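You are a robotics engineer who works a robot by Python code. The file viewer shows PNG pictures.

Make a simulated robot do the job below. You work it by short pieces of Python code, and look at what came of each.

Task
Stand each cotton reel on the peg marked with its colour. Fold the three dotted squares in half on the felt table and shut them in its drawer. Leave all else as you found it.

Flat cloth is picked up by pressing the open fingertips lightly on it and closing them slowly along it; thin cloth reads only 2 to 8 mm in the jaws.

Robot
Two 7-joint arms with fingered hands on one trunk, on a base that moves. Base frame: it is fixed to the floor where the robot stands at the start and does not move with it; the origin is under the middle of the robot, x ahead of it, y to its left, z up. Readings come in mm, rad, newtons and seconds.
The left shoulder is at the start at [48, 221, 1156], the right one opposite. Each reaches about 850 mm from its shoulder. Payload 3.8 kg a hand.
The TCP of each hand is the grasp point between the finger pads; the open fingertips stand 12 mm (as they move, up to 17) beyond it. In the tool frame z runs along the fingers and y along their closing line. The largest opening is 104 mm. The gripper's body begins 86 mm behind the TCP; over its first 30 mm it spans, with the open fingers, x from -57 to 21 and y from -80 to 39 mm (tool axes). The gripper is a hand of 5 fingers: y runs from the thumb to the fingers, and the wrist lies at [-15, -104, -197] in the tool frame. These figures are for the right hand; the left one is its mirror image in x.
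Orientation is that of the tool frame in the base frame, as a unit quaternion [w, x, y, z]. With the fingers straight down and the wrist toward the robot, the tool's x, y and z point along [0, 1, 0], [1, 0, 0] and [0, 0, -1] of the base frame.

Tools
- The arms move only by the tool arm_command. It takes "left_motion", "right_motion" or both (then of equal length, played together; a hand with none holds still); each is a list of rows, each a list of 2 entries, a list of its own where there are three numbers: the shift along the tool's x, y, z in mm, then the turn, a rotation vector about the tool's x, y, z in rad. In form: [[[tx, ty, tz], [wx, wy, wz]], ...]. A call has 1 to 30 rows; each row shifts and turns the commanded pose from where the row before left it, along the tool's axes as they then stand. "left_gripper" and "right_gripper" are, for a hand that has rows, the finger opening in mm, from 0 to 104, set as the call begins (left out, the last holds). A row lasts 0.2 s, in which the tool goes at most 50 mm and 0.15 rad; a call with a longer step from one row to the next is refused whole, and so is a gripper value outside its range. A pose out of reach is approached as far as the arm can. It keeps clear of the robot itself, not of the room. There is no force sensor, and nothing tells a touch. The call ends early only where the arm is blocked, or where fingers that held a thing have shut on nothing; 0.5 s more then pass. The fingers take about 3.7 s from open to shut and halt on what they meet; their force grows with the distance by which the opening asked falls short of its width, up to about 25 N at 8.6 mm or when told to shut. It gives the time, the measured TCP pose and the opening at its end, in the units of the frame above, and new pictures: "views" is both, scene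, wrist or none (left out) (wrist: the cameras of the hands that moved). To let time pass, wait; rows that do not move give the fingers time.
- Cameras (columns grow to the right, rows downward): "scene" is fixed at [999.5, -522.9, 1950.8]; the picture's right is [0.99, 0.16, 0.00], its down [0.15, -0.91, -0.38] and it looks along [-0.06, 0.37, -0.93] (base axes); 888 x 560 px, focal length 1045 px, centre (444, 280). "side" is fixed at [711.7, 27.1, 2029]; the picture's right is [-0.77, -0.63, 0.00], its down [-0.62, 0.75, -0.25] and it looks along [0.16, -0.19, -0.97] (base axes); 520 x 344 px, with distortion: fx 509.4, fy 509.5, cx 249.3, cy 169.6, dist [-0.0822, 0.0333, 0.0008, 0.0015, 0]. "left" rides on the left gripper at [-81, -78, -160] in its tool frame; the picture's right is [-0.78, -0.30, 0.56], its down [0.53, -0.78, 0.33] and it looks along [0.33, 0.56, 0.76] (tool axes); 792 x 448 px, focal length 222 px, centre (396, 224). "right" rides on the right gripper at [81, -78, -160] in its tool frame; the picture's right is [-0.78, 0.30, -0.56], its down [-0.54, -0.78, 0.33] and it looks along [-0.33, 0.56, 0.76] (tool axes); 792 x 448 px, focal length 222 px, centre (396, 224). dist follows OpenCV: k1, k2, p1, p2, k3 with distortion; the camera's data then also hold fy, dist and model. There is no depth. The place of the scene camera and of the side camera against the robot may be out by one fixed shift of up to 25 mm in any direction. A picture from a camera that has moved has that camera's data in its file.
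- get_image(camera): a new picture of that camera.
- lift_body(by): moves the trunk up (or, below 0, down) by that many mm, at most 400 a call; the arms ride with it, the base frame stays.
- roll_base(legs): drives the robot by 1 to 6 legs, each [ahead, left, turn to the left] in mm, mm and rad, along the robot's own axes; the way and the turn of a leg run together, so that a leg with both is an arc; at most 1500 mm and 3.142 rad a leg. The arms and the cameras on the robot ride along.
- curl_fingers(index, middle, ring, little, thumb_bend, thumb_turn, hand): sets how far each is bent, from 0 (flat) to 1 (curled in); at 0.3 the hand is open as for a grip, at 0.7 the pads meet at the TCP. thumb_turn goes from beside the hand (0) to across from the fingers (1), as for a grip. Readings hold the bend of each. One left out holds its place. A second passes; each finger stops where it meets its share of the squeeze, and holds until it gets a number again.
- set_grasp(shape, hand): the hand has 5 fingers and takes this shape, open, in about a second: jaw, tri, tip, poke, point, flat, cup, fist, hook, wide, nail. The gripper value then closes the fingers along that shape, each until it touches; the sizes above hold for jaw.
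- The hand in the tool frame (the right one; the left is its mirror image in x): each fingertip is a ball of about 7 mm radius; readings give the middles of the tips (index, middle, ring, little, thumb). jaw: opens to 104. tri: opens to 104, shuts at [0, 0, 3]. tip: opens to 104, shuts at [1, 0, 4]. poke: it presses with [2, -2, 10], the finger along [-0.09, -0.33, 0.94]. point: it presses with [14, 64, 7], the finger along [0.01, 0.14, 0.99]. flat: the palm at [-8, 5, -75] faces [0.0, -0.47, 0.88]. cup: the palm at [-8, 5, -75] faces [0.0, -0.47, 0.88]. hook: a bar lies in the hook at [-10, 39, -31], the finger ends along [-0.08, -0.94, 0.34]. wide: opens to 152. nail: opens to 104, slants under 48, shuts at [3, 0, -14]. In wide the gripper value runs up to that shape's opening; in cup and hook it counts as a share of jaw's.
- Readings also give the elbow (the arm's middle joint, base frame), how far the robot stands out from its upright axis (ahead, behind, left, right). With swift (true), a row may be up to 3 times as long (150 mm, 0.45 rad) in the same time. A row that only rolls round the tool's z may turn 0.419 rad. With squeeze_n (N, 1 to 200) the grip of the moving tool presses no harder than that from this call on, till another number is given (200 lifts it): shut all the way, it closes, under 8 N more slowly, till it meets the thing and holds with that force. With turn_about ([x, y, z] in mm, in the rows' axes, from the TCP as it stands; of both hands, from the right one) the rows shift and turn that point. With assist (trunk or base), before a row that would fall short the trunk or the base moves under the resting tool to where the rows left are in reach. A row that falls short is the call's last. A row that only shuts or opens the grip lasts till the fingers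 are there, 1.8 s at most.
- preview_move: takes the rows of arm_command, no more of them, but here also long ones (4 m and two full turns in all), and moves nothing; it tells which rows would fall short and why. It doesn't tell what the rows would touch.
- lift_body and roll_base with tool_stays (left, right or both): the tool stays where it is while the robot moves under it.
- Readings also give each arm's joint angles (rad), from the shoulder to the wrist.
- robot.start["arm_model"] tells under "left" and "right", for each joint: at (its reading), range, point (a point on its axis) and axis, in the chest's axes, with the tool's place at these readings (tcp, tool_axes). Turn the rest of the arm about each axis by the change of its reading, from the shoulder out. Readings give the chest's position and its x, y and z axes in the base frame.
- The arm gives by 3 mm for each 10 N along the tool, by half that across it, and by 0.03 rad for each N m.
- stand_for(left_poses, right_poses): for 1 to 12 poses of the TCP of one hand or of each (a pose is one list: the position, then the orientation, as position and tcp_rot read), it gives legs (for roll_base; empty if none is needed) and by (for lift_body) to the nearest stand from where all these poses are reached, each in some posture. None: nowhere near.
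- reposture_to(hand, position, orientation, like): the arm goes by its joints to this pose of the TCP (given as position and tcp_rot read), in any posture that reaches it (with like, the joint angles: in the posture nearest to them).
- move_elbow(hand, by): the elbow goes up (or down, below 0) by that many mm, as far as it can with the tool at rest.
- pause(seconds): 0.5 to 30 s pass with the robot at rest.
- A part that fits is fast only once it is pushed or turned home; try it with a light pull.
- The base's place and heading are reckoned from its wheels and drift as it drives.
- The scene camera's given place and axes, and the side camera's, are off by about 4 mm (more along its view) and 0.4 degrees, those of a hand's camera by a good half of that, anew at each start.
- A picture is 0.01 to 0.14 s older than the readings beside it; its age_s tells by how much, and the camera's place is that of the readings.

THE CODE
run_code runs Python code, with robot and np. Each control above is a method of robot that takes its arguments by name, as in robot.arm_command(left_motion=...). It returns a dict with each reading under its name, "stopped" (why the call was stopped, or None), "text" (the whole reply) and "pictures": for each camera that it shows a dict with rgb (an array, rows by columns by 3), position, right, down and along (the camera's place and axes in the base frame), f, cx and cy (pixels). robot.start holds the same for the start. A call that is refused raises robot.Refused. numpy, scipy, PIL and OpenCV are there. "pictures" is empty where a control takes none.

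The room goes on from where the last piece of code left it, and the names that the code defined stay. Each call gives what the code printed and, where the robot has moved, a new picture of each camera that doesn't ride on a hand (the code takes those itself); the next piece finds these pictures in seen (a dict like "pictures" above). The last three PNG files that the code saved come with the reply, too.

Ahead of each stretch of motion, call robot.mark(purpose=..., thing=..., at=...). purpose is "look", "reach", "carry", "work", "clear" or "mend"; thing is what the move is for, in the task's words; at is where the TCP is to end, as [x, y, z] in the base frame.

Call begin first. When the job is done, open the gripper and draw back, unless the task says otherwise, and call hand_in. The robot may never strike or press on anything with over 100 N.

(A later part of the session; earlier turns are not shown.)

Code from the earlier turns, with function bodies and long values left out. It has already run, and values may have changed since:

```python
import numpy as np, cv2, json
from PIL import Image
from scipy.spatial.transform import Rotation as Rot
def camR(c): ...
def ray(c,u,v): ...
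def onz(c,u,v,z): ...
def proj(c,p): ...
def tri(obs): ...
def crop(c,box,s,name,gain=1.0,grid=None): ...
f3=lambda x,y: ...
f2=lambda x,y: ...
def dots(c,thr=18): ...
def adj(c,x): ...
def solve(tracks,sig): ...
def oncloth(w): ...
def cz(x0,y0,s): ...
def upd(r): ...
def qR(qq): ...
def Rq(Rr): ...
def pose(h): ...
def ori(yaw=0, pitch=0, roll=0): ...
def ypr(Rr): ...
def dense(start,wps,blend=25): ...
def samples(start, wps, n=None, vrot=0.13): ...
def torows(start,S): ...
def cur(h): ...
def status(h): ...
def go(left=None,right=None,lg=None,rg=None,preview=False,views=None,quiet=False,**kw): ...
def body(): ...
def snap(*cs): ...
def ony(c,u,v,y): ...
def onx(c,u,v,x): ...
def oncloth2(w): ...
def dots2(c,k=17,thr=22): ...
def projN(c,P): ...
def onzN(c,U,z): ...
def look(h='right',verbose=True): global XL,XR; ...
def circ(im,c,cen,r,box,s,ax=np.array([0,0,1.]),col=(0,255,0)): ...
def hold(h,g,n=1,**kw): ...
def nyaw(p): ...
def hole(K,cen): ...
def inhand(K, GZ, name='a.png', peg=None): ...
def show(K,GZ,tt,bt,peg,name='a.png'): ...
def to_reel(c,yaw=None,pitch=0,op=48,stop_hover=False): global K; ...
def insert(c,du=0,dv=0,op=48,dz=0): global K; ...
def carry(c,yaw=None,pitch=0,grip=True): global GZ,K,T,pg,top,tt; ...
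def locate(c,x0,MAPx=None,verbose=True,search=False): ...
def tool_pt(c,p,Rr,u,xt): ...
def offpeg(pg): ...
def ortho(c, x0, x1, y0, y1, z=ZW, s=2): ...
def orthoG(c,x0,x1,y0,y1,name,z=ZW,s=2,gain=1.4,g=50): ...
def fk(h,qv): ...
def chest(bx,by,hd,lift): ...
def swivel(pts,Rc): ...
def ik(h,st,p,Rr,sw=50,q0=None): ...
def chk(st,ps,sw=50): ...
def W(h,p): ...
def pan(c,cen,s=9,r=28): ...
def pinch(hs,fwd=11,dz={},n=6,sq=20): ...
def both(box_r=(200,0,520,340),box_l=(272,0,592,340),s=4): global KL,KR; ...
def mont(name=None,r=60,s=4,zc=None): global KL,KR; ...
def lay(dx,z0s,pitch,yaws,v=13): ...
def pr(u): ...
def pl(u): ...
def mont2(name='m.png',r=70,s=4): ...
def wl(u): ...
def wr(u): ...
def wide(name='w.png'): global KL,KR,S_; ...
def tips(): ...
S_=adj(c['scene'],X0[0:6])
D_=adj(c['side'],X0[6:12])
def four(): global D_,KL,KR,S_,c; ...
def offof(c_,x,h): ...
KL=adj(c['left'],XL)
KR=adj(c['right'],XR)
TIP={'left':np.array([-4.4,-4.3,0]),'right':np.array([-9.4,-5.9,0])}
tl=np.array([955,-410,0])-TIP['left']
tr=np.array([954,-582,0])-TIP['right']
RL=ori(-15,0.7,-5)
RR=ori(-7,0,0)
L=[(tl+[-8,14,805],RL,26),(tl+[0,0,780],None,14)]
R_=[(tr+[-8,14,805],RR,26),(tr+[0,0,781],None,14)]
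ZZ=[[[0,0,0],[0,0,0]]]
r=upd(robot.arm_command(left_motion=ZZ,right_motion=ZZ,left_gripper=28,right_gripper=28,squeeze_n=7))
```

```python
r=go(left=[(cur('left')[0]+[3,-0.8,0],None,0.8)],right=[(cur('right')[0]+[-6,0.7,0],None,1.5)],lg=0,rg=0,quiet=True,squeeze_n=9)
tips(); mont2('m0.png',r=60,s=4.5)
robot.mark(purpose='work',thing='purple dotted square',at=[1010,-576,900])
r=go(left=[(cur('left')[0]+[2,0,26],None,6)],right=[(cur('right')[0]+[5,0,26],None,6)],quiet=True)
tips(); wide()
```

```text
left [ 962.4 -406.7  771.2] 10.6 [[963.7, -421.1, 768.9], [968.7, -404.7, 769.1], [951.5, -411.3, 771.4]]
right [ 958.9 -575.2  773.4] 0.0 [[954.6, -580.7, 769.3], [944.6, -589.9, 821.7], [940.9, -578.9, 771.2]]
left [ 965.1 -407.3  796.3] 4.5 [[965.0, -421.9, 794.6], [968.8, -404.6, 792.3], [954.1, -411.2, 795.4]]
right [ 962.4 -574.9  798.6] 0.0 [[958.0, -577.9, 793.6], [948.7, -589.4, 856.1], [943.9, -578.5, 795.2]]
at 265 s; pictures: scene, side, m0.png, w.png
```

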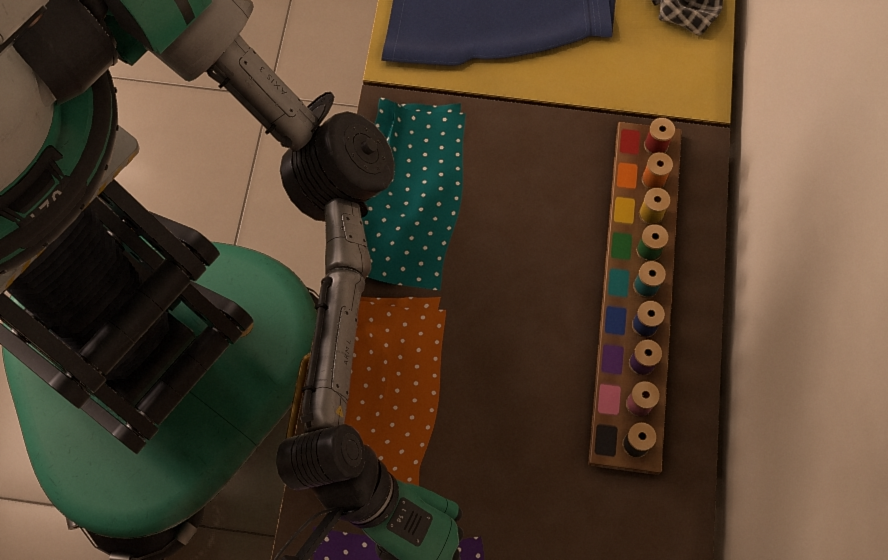

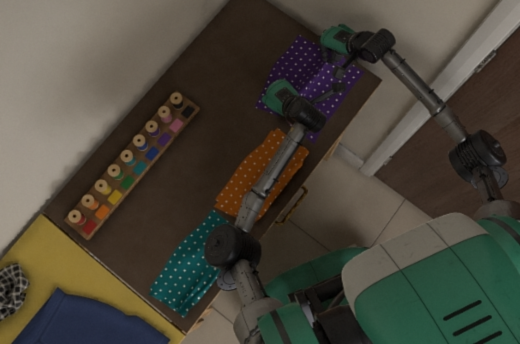

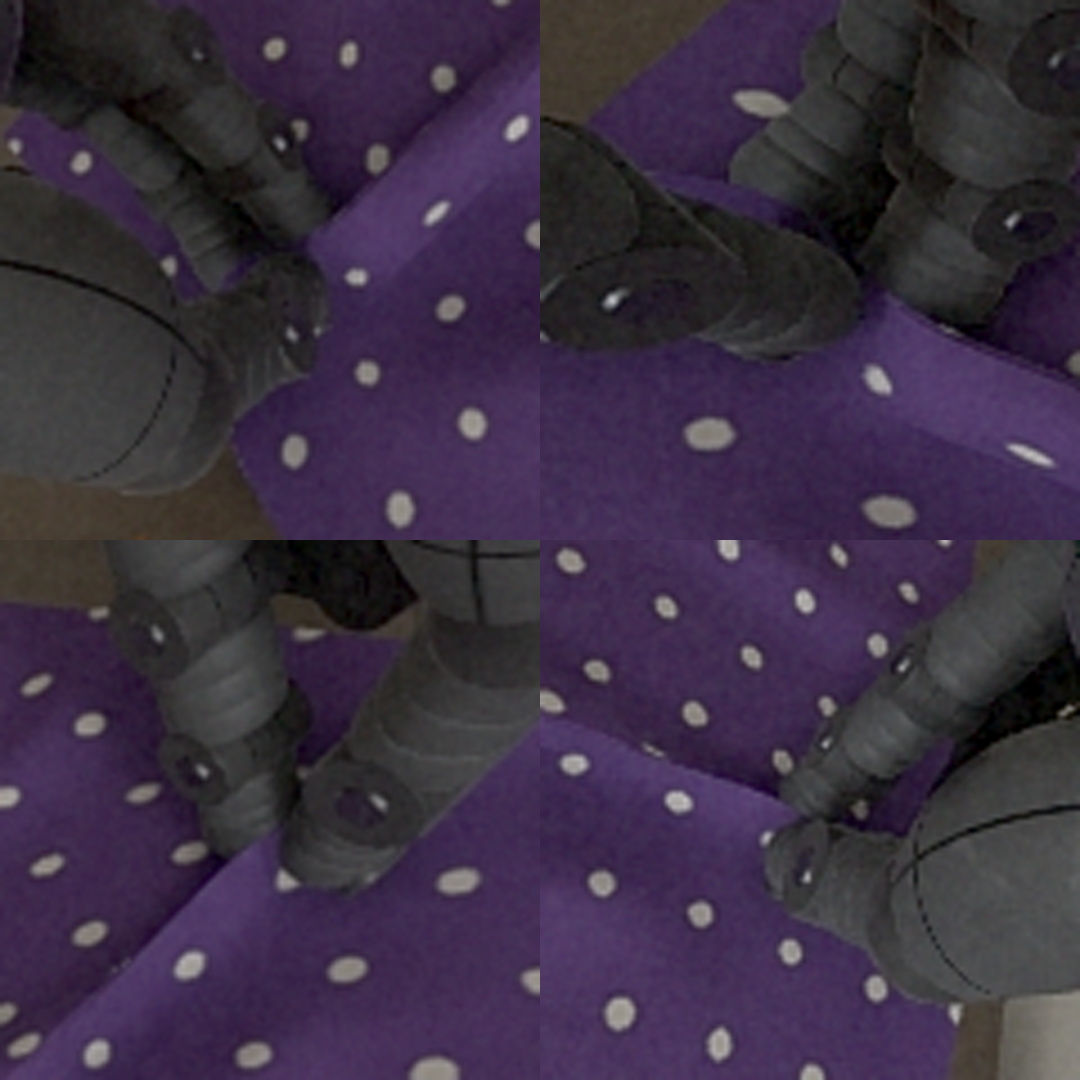

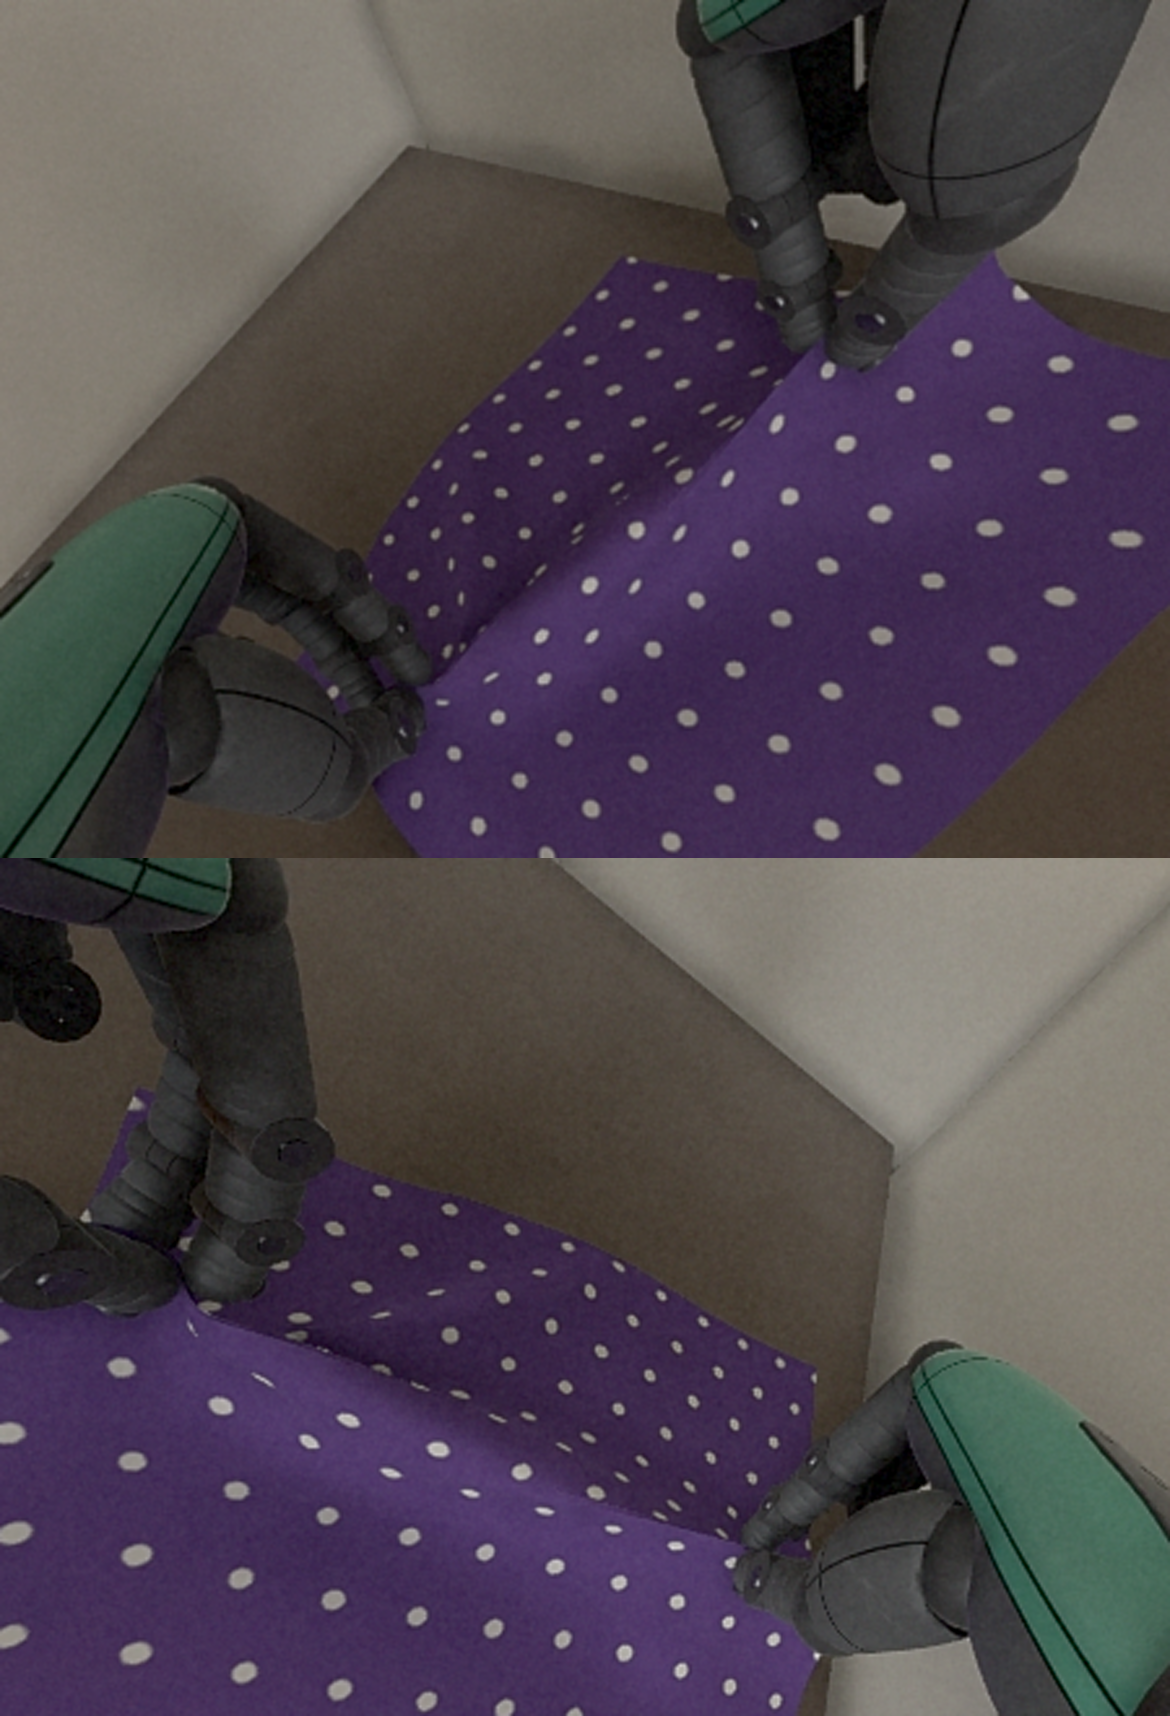

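```python
RL=ori(-15,0,-5); RR=ori(-5,0,0)
L=[(np.array([975,-411,850])-TIP['left'],RL,14),(np.array([998,-410,899])-TIP['left'],RL,14)]
R_=[(np.array([980,-581,850])-TIP['right'],RR,14),(np.array([1020,-579.5,900])-TIP['right'],RR,14)]
r=go(left=L,right=R_,preview=True)
if 'fall short' not in r['text']:
    r=go(left=L,right=R_); four()
    Image.fromarray(np.vstack([crop(KL,(300,40,720,330),3,None,1.8),crop(KR,(72,40,492,330),3,None,1.8)])).save('w.png')
    def lay2(dx,zs,pitch,v=13):
        return {h:[(np.array([cur(h)[0][0]+dx*fx,cur(h)[0][1],z]),Rot.from_euler('y',-pitch*fp,degrees=True)*cur(h)[1],v) for fx,z,fp in zs] for h in('left','right')}
    w=lay2(-160,[(0.10,874,.1),(0.36,846,.3),(0.66,812,.7),(0.86,789,.9),(1,779,1)],18)
    go(**w,preview=True)
```

```text
9 rows; every row is in reach
left fingertips at the last pose, as now bent (base frame): [[1008.0, -417.0, 898.0], [1011.0, -399.0, 896.0], [1007.0, -375.0, 962.0], [1009.0, -363.0, 967.0], [997.0, -405.0, 899.0]]
right fingertips at the last pose, as now bent (base frame): [[1035.0, -570.0, 896.0], [1026.0, -582.0, 959.0], [1023.0, -598.0, 967.0], [1020.0, -610.0, 971.0], [1021.0, -572.0, 897.0]]
left: [1003.4 -406.3  899.8] ypr [-14.9   0.1  -5.3] gap 4.5 elbow [837.9 -44.9 986. ] q [1.253, 0.101, -0.906, 1.349, 0.347, -1.587, 1.063] err [ 1.  -0.6  0.8]
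right: [1029.  -573.7  900.7] ypr [-5.3 -0.2 -0. ] gap 0.0 elbow [ 612.  -502.9 1027.9] q [1.382, 0.279, -0.684, 0.869, 0.817, -1.213, -0.084] err [-0.4 -0.1  0.7]
16 rows; every row is in reach
left fingertips at the last pose, as now bent (base frame): [[848.0, -417.0, 780.0], [852.0, -400.0, 779.0], [828.0, -376.0, 841.0], [828.0, -363.0, 846.0], [838.0, -407.0, 778.0]]
right fingertips at the last pose, as now bent (base frame): [[876.0, -569.0, 777.0], [848.0, -581.0, 835.0], [843.0, -597.0, 841.0], [839.0, -609.0, 844.0], [862.0, -571.0, 774.0]]
at 268 s; pictures: scene, side, w.png
```

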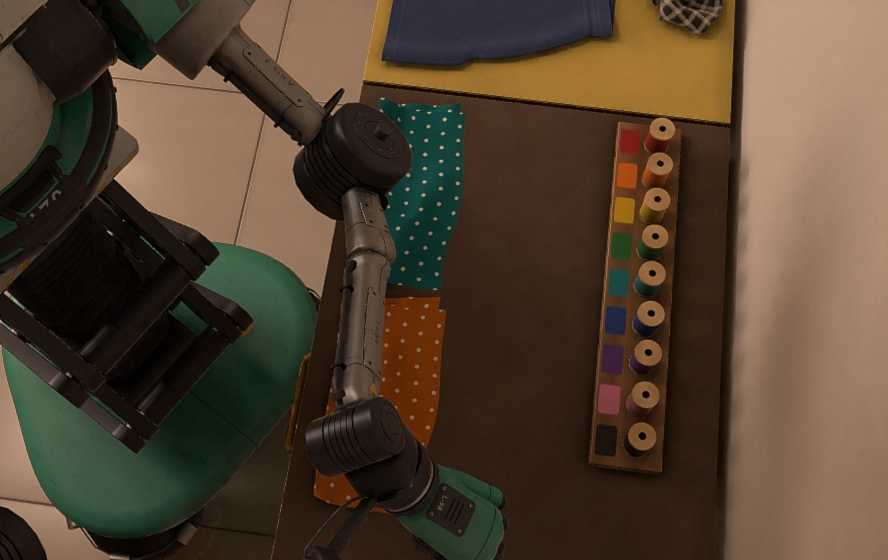

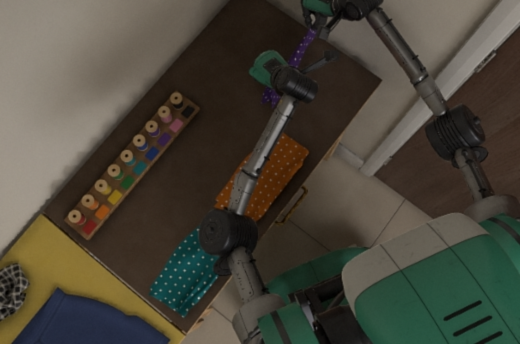

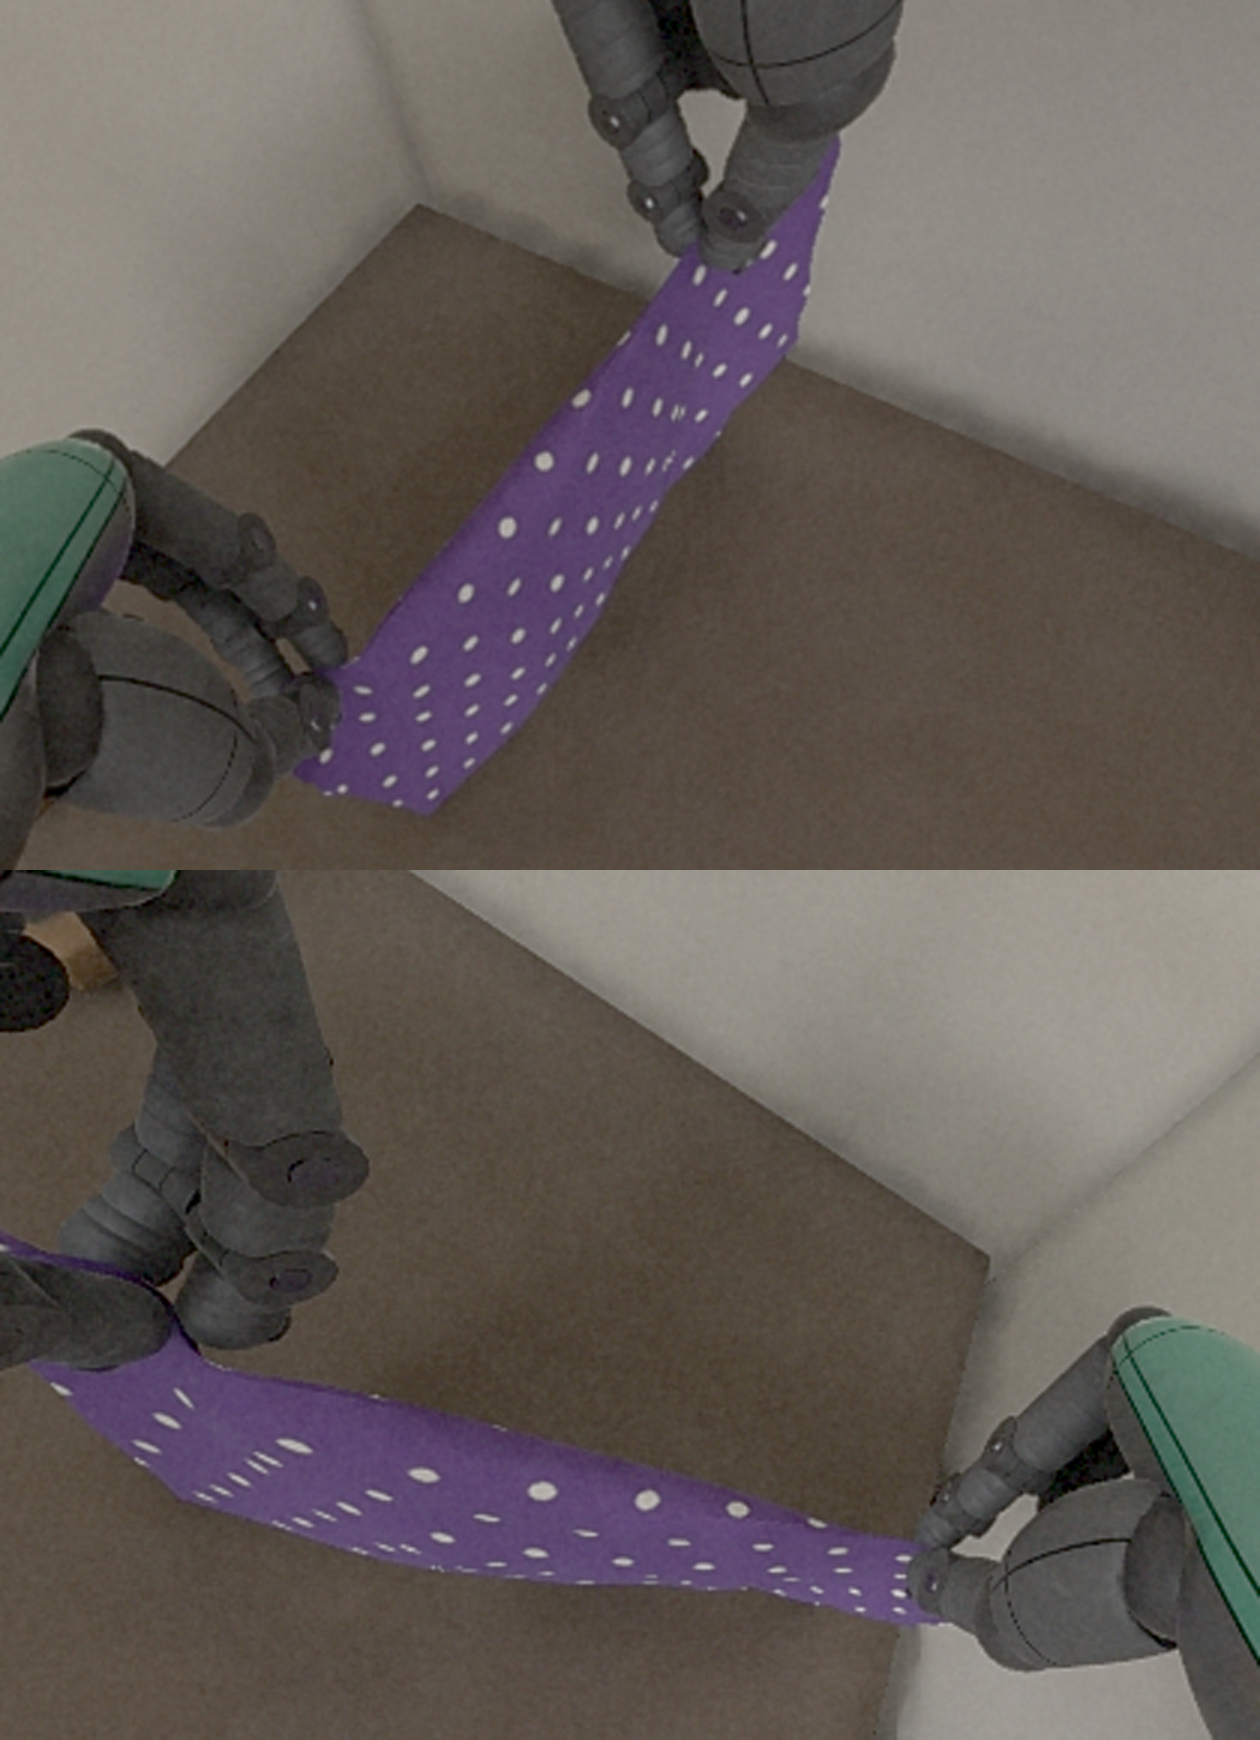

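```python
robot.mark(purpose='work',thing='purple dotted square',at=[869,-574,779])
w=lay2(-158,[(0.03,903,0),(0.14,876,.1),(0.38,847,.3),(0.67,812,.7),(0.87,789,.9),(1,779,1)],18)
r=go(**w); four()
Image.fromarray(np.vstack([crop(KL,(300,40,720,330),3,None,1.8),crop(KR,(72,40,492,330),3,None,1.8)])).save('w.png')
Image.fromarray(np.vstack([orthoG(D_,790,1020,-680,-340,None,s=3,g=20),orthoG(KL,790,1020,-680,-340,None,s=3,g=20),orthoG(KR,790,1020,-680,-340,None,s=3,g=20)])).save('m.png')
```

```text
left: [ 844.6 -406.3  780.5] ypr [-15.5  17.5  -0.2] gap 4.5 elbow [780.8 -32.  903. ] q [0.953, 0.07, -1.344, 1.656, -0.19, -1.71, 1.466] err [ 0.2 -0.6  1.5]
right: [ 870.8 -572.3  780.8] ypr [-5.8 17.8  1.7] gap 0.0 elbow [ 382.  -549.   923.9] q [0.515, 0.838, -0.469, 1.768, 0.819, -0.712, 0.122] err [-0.6  1.3  1.8]
at 272 s; pictures: scene, side, w.png
```

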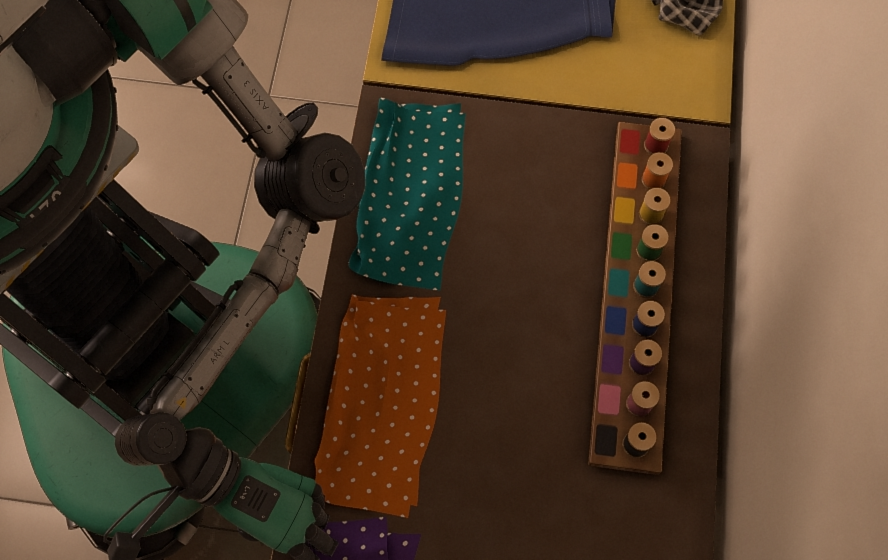

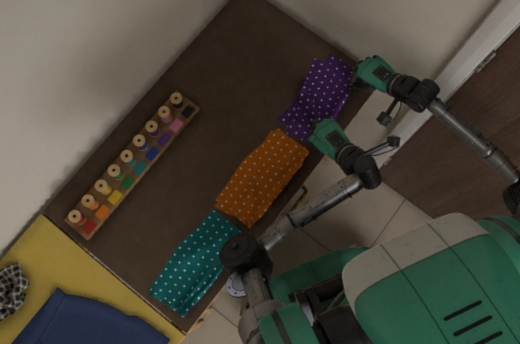

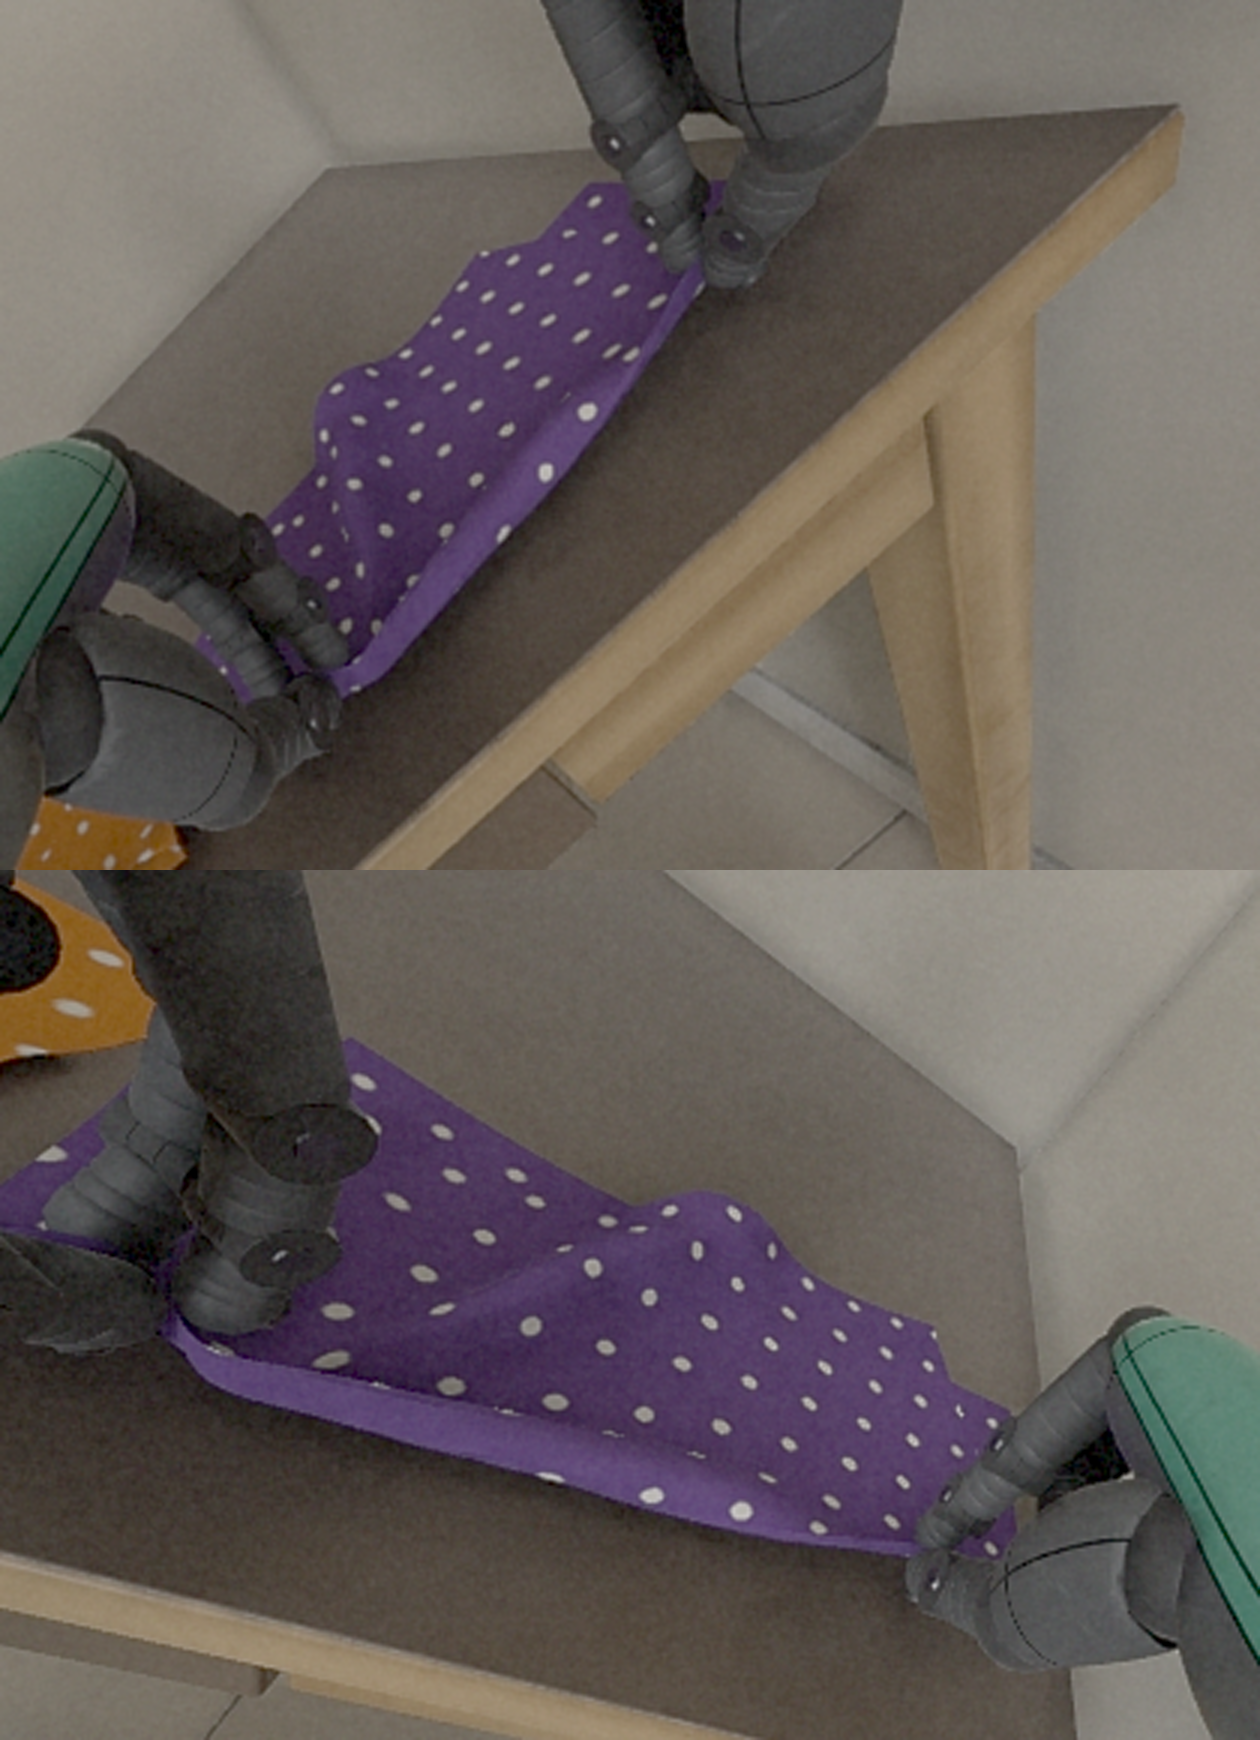

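```python
four()
Image.fromarray(np.vstack([orthoG(D_,790,1030,-680,-340,None,s=2.6,g=20),orthoG(KL,790,1030,-680,-340,None,s=2.6,g=20),orthoG(KR,790,1030,-680,-340,None,s=2.6,g=20)])).save('pm.png')
crop(S_,(280,480,460,560),6,'ps.png',1.6);
```

```text
at 272 s; pictures: pm.png, ps.png
```

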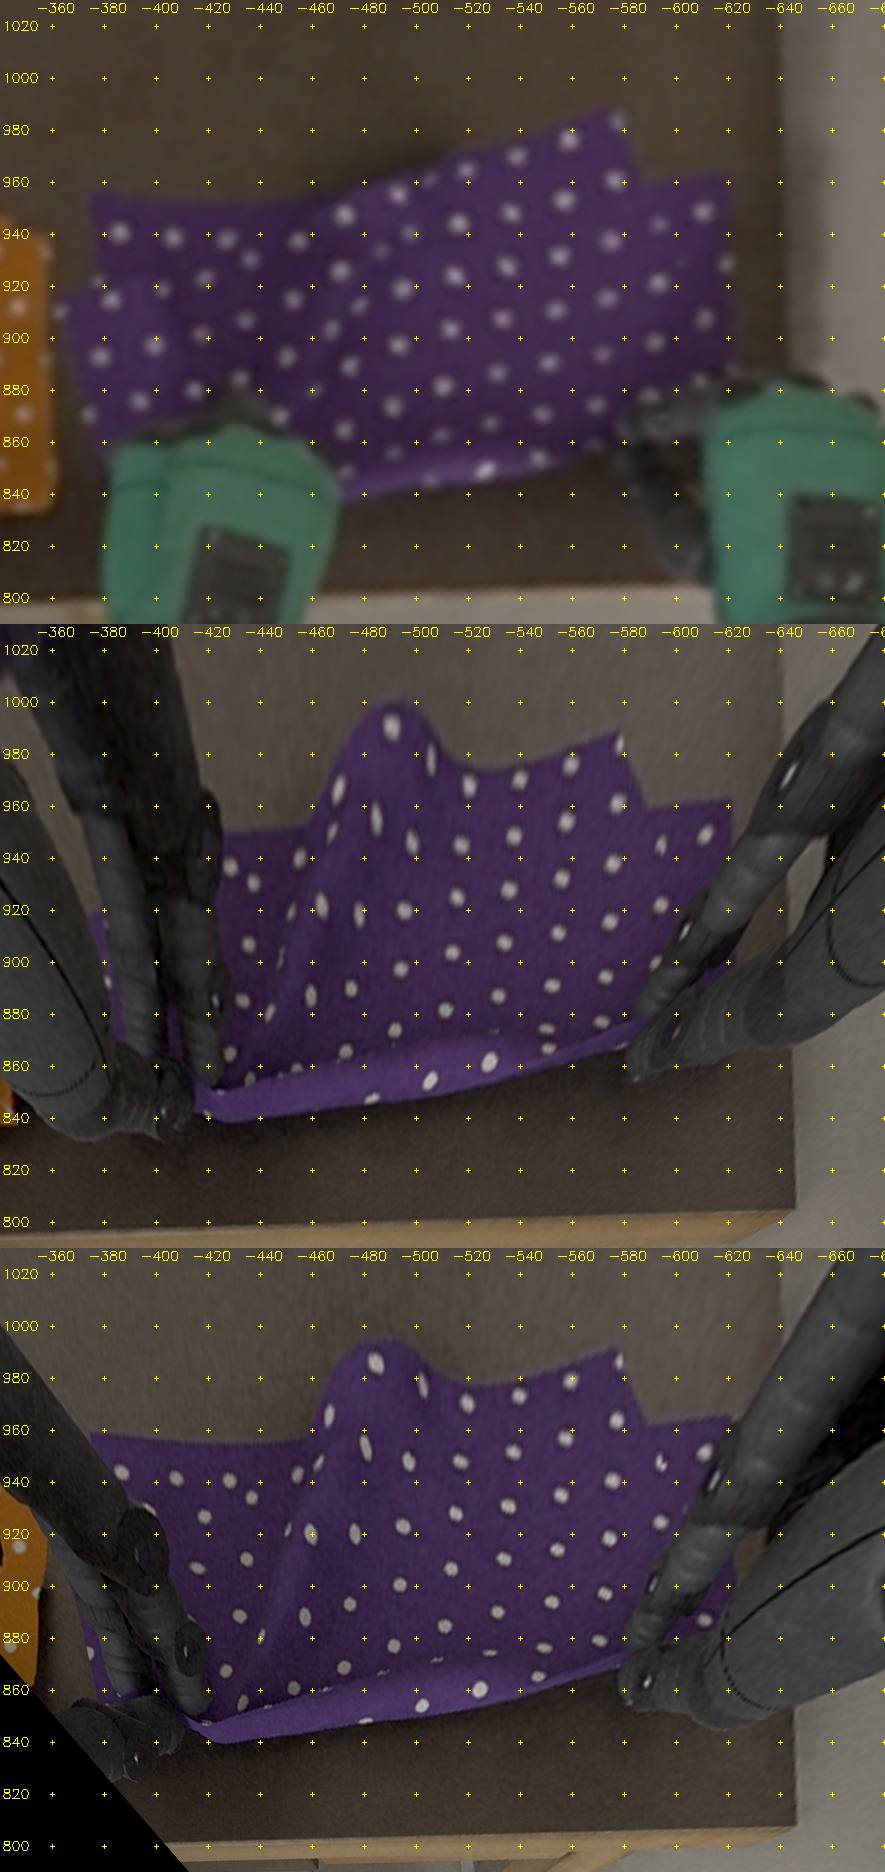

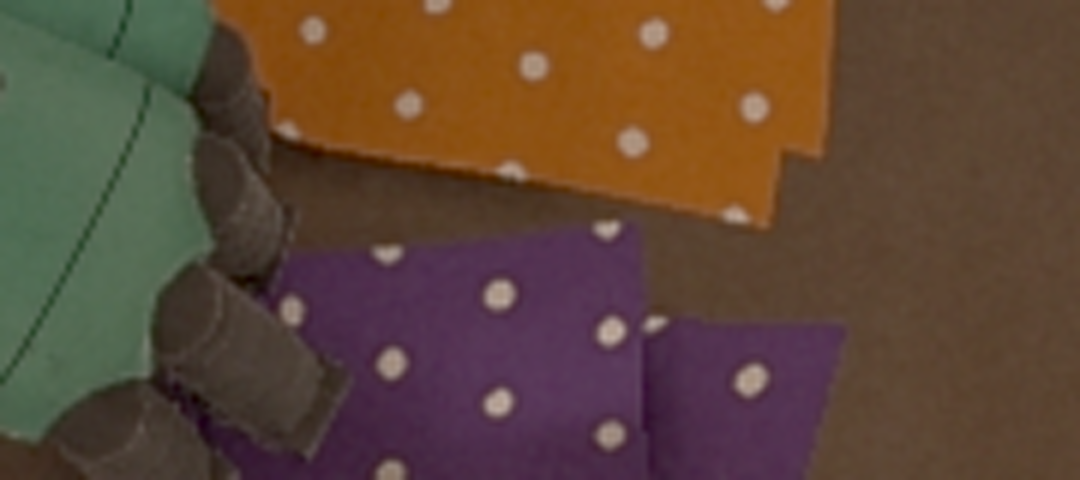

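```python
robot.mark(purpose='mend',thing='purple dotted square',at=[922,-549,772])
pL=cur('left')[0]; pR=cur('right')[0]
cl=np.array([883,-405,0])-TIP['left']; cr=np.array([913,-555,0])-TIP['right']
L=[(pL+[-4,0,0],None,1.5),(pL+[-14,0,1],None,5),(pL+[-10,0,20],ori(-17,10,-2),10),(cl+[0,0,797],ori(-20,0,-4),14),(cl+[0,0,781],None,10)]
R_=[(pR+[-4,0,0],None,1.5),(pR+[-14,0,1],None,5),(pR+[-10,3,20],ori(-4,10,0),10),(cr+[0,0,797],ori(0,0,0),14),(cr+[0,0,782],None,10)]
r=go(left=L,right=R_,preview=True)
if 'fall short' not in r['text']:
    r=go(left=L,right=R_,lg=36,rg=50); tips(); four()
    Image.fromarray(np.vstack([orthoG(D_,790,1030,-680,-340,None,s=2.6,g=20),orthoG(KL,790,1030,-680,-340,None,s=2.6,g=20),orthoG(KR,790,1030,-680,-340,None,s=2.6,g=20)])).save('pm2.png')
```

```text
13 rows; every row is in reach
left fingertips at the last pose, as now bent (base frame): [[891.0, -412.0, 780.0], [896.0, -395.0, 779.0], [894.0, -372.0, 845.0], [897.0, -360.0, 850.0], [882.0, -400.0, 781.0]]
right fingertips at the last pose, as now bent (base frame): [[926.0, -545.0, 778.0], [919.0, -557.0, 841.0], [918.0, -573.0, 849.0], [916.0, -585.0, 853.0], [913.0, -548.0, 779.0]]
left: [ 888.3 -401.7  782.3] ypr [-20.    0.1  -4.1] gap 34.7 elbow [800.1 -15.1 915. ] q [0.981, 0.143, -1.103, 1.602, 0.185, -1.557, 1.237] err [ 0.9 -1.   1.3]
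right: [ 922.8 -549.   783.2] ypr [-0.3 -0.1 -0.2] gap 50.2 elbow [ 493.  -537.9  937.1] q [0.913, 0.593, -0.667, 1.456, 0.85, -1.121, 0.0] err [0.4 0.1 1.2]
left [ 888.3 -401.7  782.3] 34.7 [[904.0, -423.2, 778.3], [910.9, -407.7, 777.8], [860.0, -397.4, 779.4]]
right [ 922.8 -549.   783.2] 50.2 [[945.7, -555.5, 779.2], [909.3, -564.4, 830.0], [880.3, -553.9, 779.8]]
at 275 s; pictures: scene, side, pm2.png
```

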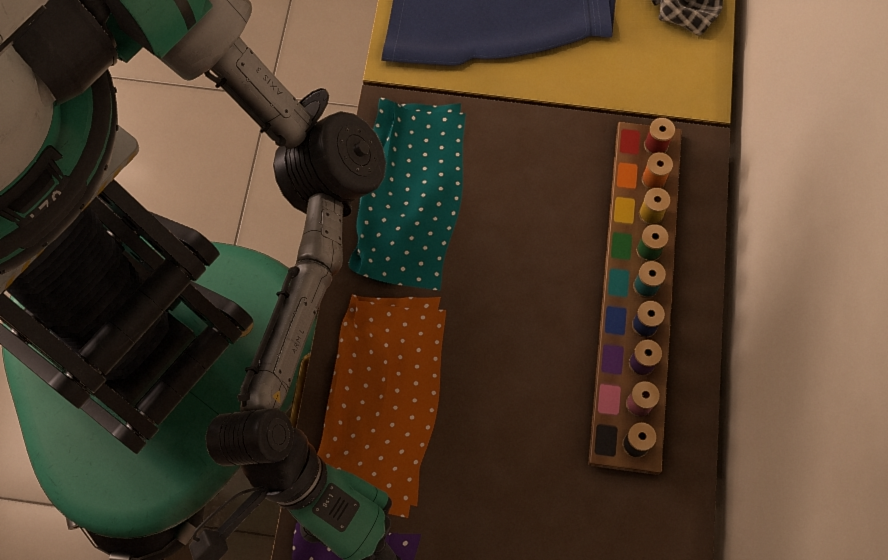

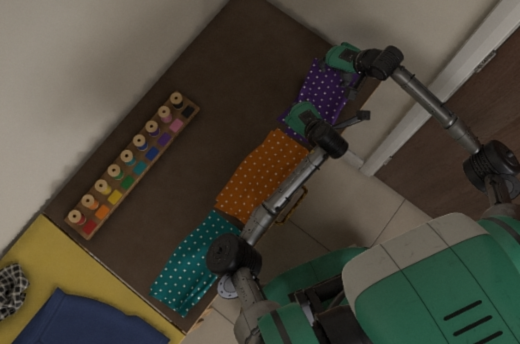

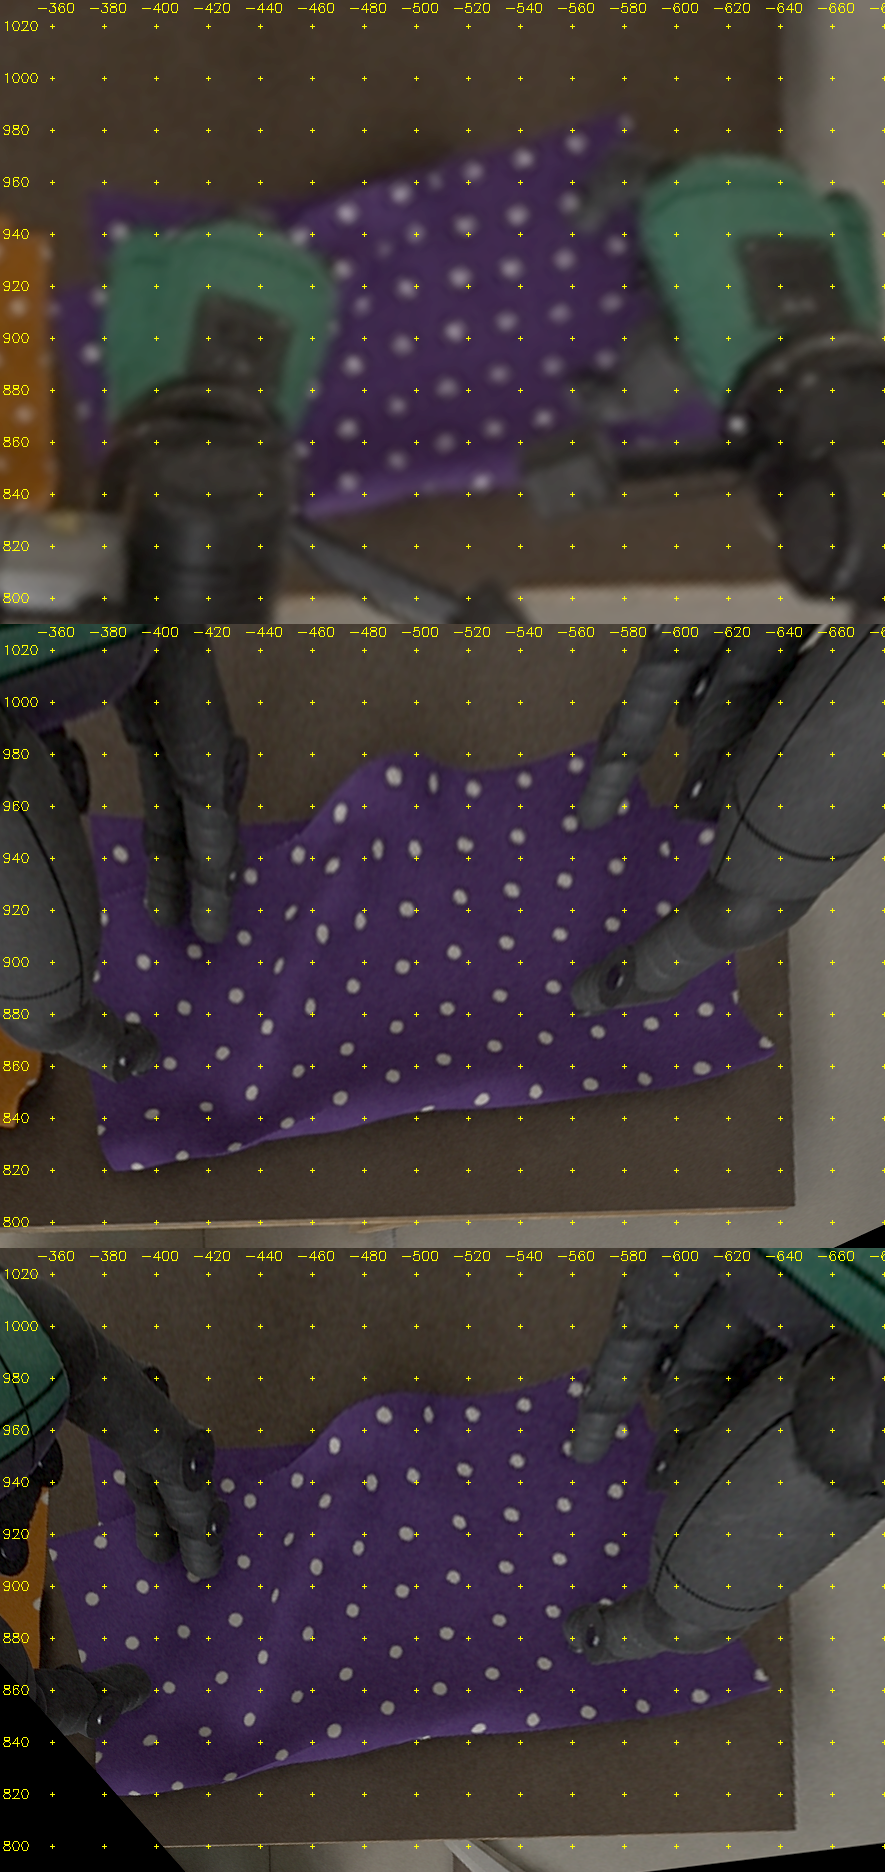

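```python
robot.mark(purpose='work',thing='purple dotted square',at=[908,-566,772])
L=[(cl+[0,0,770.6],None,4),(cl+[29,-5,770.6],ori(-34,0,-4),3.6)]
R_=[(cr+[0,0,771.6],None,4),(cr+[-14,-17,771.6],ori(-18,0,0),2.7)]
go(left=L[:1],right=R_[:1]); tips()
r=go(left=L[1:],right=R_[1:]); tips(); four()
Image.fromarray(np.vstack([orthoG(D_,790,1030,-680,-340,None,s=2.6,g=20),orthoG(KL,790,1030,-680,-340,None,s=2.6,g=20),orthoG(KR,790,1030,-680,-340,None,s=2.6,g=20)])).save('pm3.png')
```

```text
left: [ 887.8 -401.6  772.1] ypr [-20.    0.2  -4.1] gap 35.0 elbow [797.9 -14.1 911.9] q [0.967, 0.143, -1.112, 1.588, 0.171, -1.534, 1.243] err [ 0.4 -0.9  1.5]
right: [ 922.  -548.5  773.3] ypr [-0.3 -0.1 -0.2] gap 50.2 elbow [ 492.1 -536.9  934. ] q [0.897, 0.59, -0.67, 1.445, 0.845, -1.098, -0.007] err [-0.4  0.6  1.7]
left [ 887.8 -401.6  772.1] 35.0 [[903.6, -423.1, 768.1], [910.4, -407.5, 767.6], [859.9, -396.3, 768.2]]
right [ 922.  -548.5  773.3] 50.2 [[944.9, -555.0, 769.3], [908.5, -563.9, 820.1], [879.5, -553.4, 769.9]]
left: [ 917.1 -406.3  772.3] ypr [-33.9   0.3  -4.2] gap 35.5 elbow [813.    1.1 921.9] q [1.004, 0.213, -1.077, 1.541, 0.325, -1.333, 0.977] err [ 0.7 -0.6  1.7]
right: [ 908.2 -565.5  773.3] ypr [-18.3   0.   -0.2] gap 49.6 elbow [ 478.1 -535.   924.8] q [0.834, 0.606, -0.641, 1.545, 0.602, -1.164, 0.375] err [-0.2  0.6  1.7]
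left [ 917.1 -406.3  772.3] 35.5 [[928.2, -432.1, 768.4], [939.3, -417.7, 768.0], [891.3, -396.3, 769.9]]
right [ 908.2 -565.5  773.3] 49.6 [[929.3, -581.9, 769.3], [891.9, -579.2, 820.1], [867.6, -560.3, 769.9]]
at 278 s; pictures: scene, side, pm3.png
```

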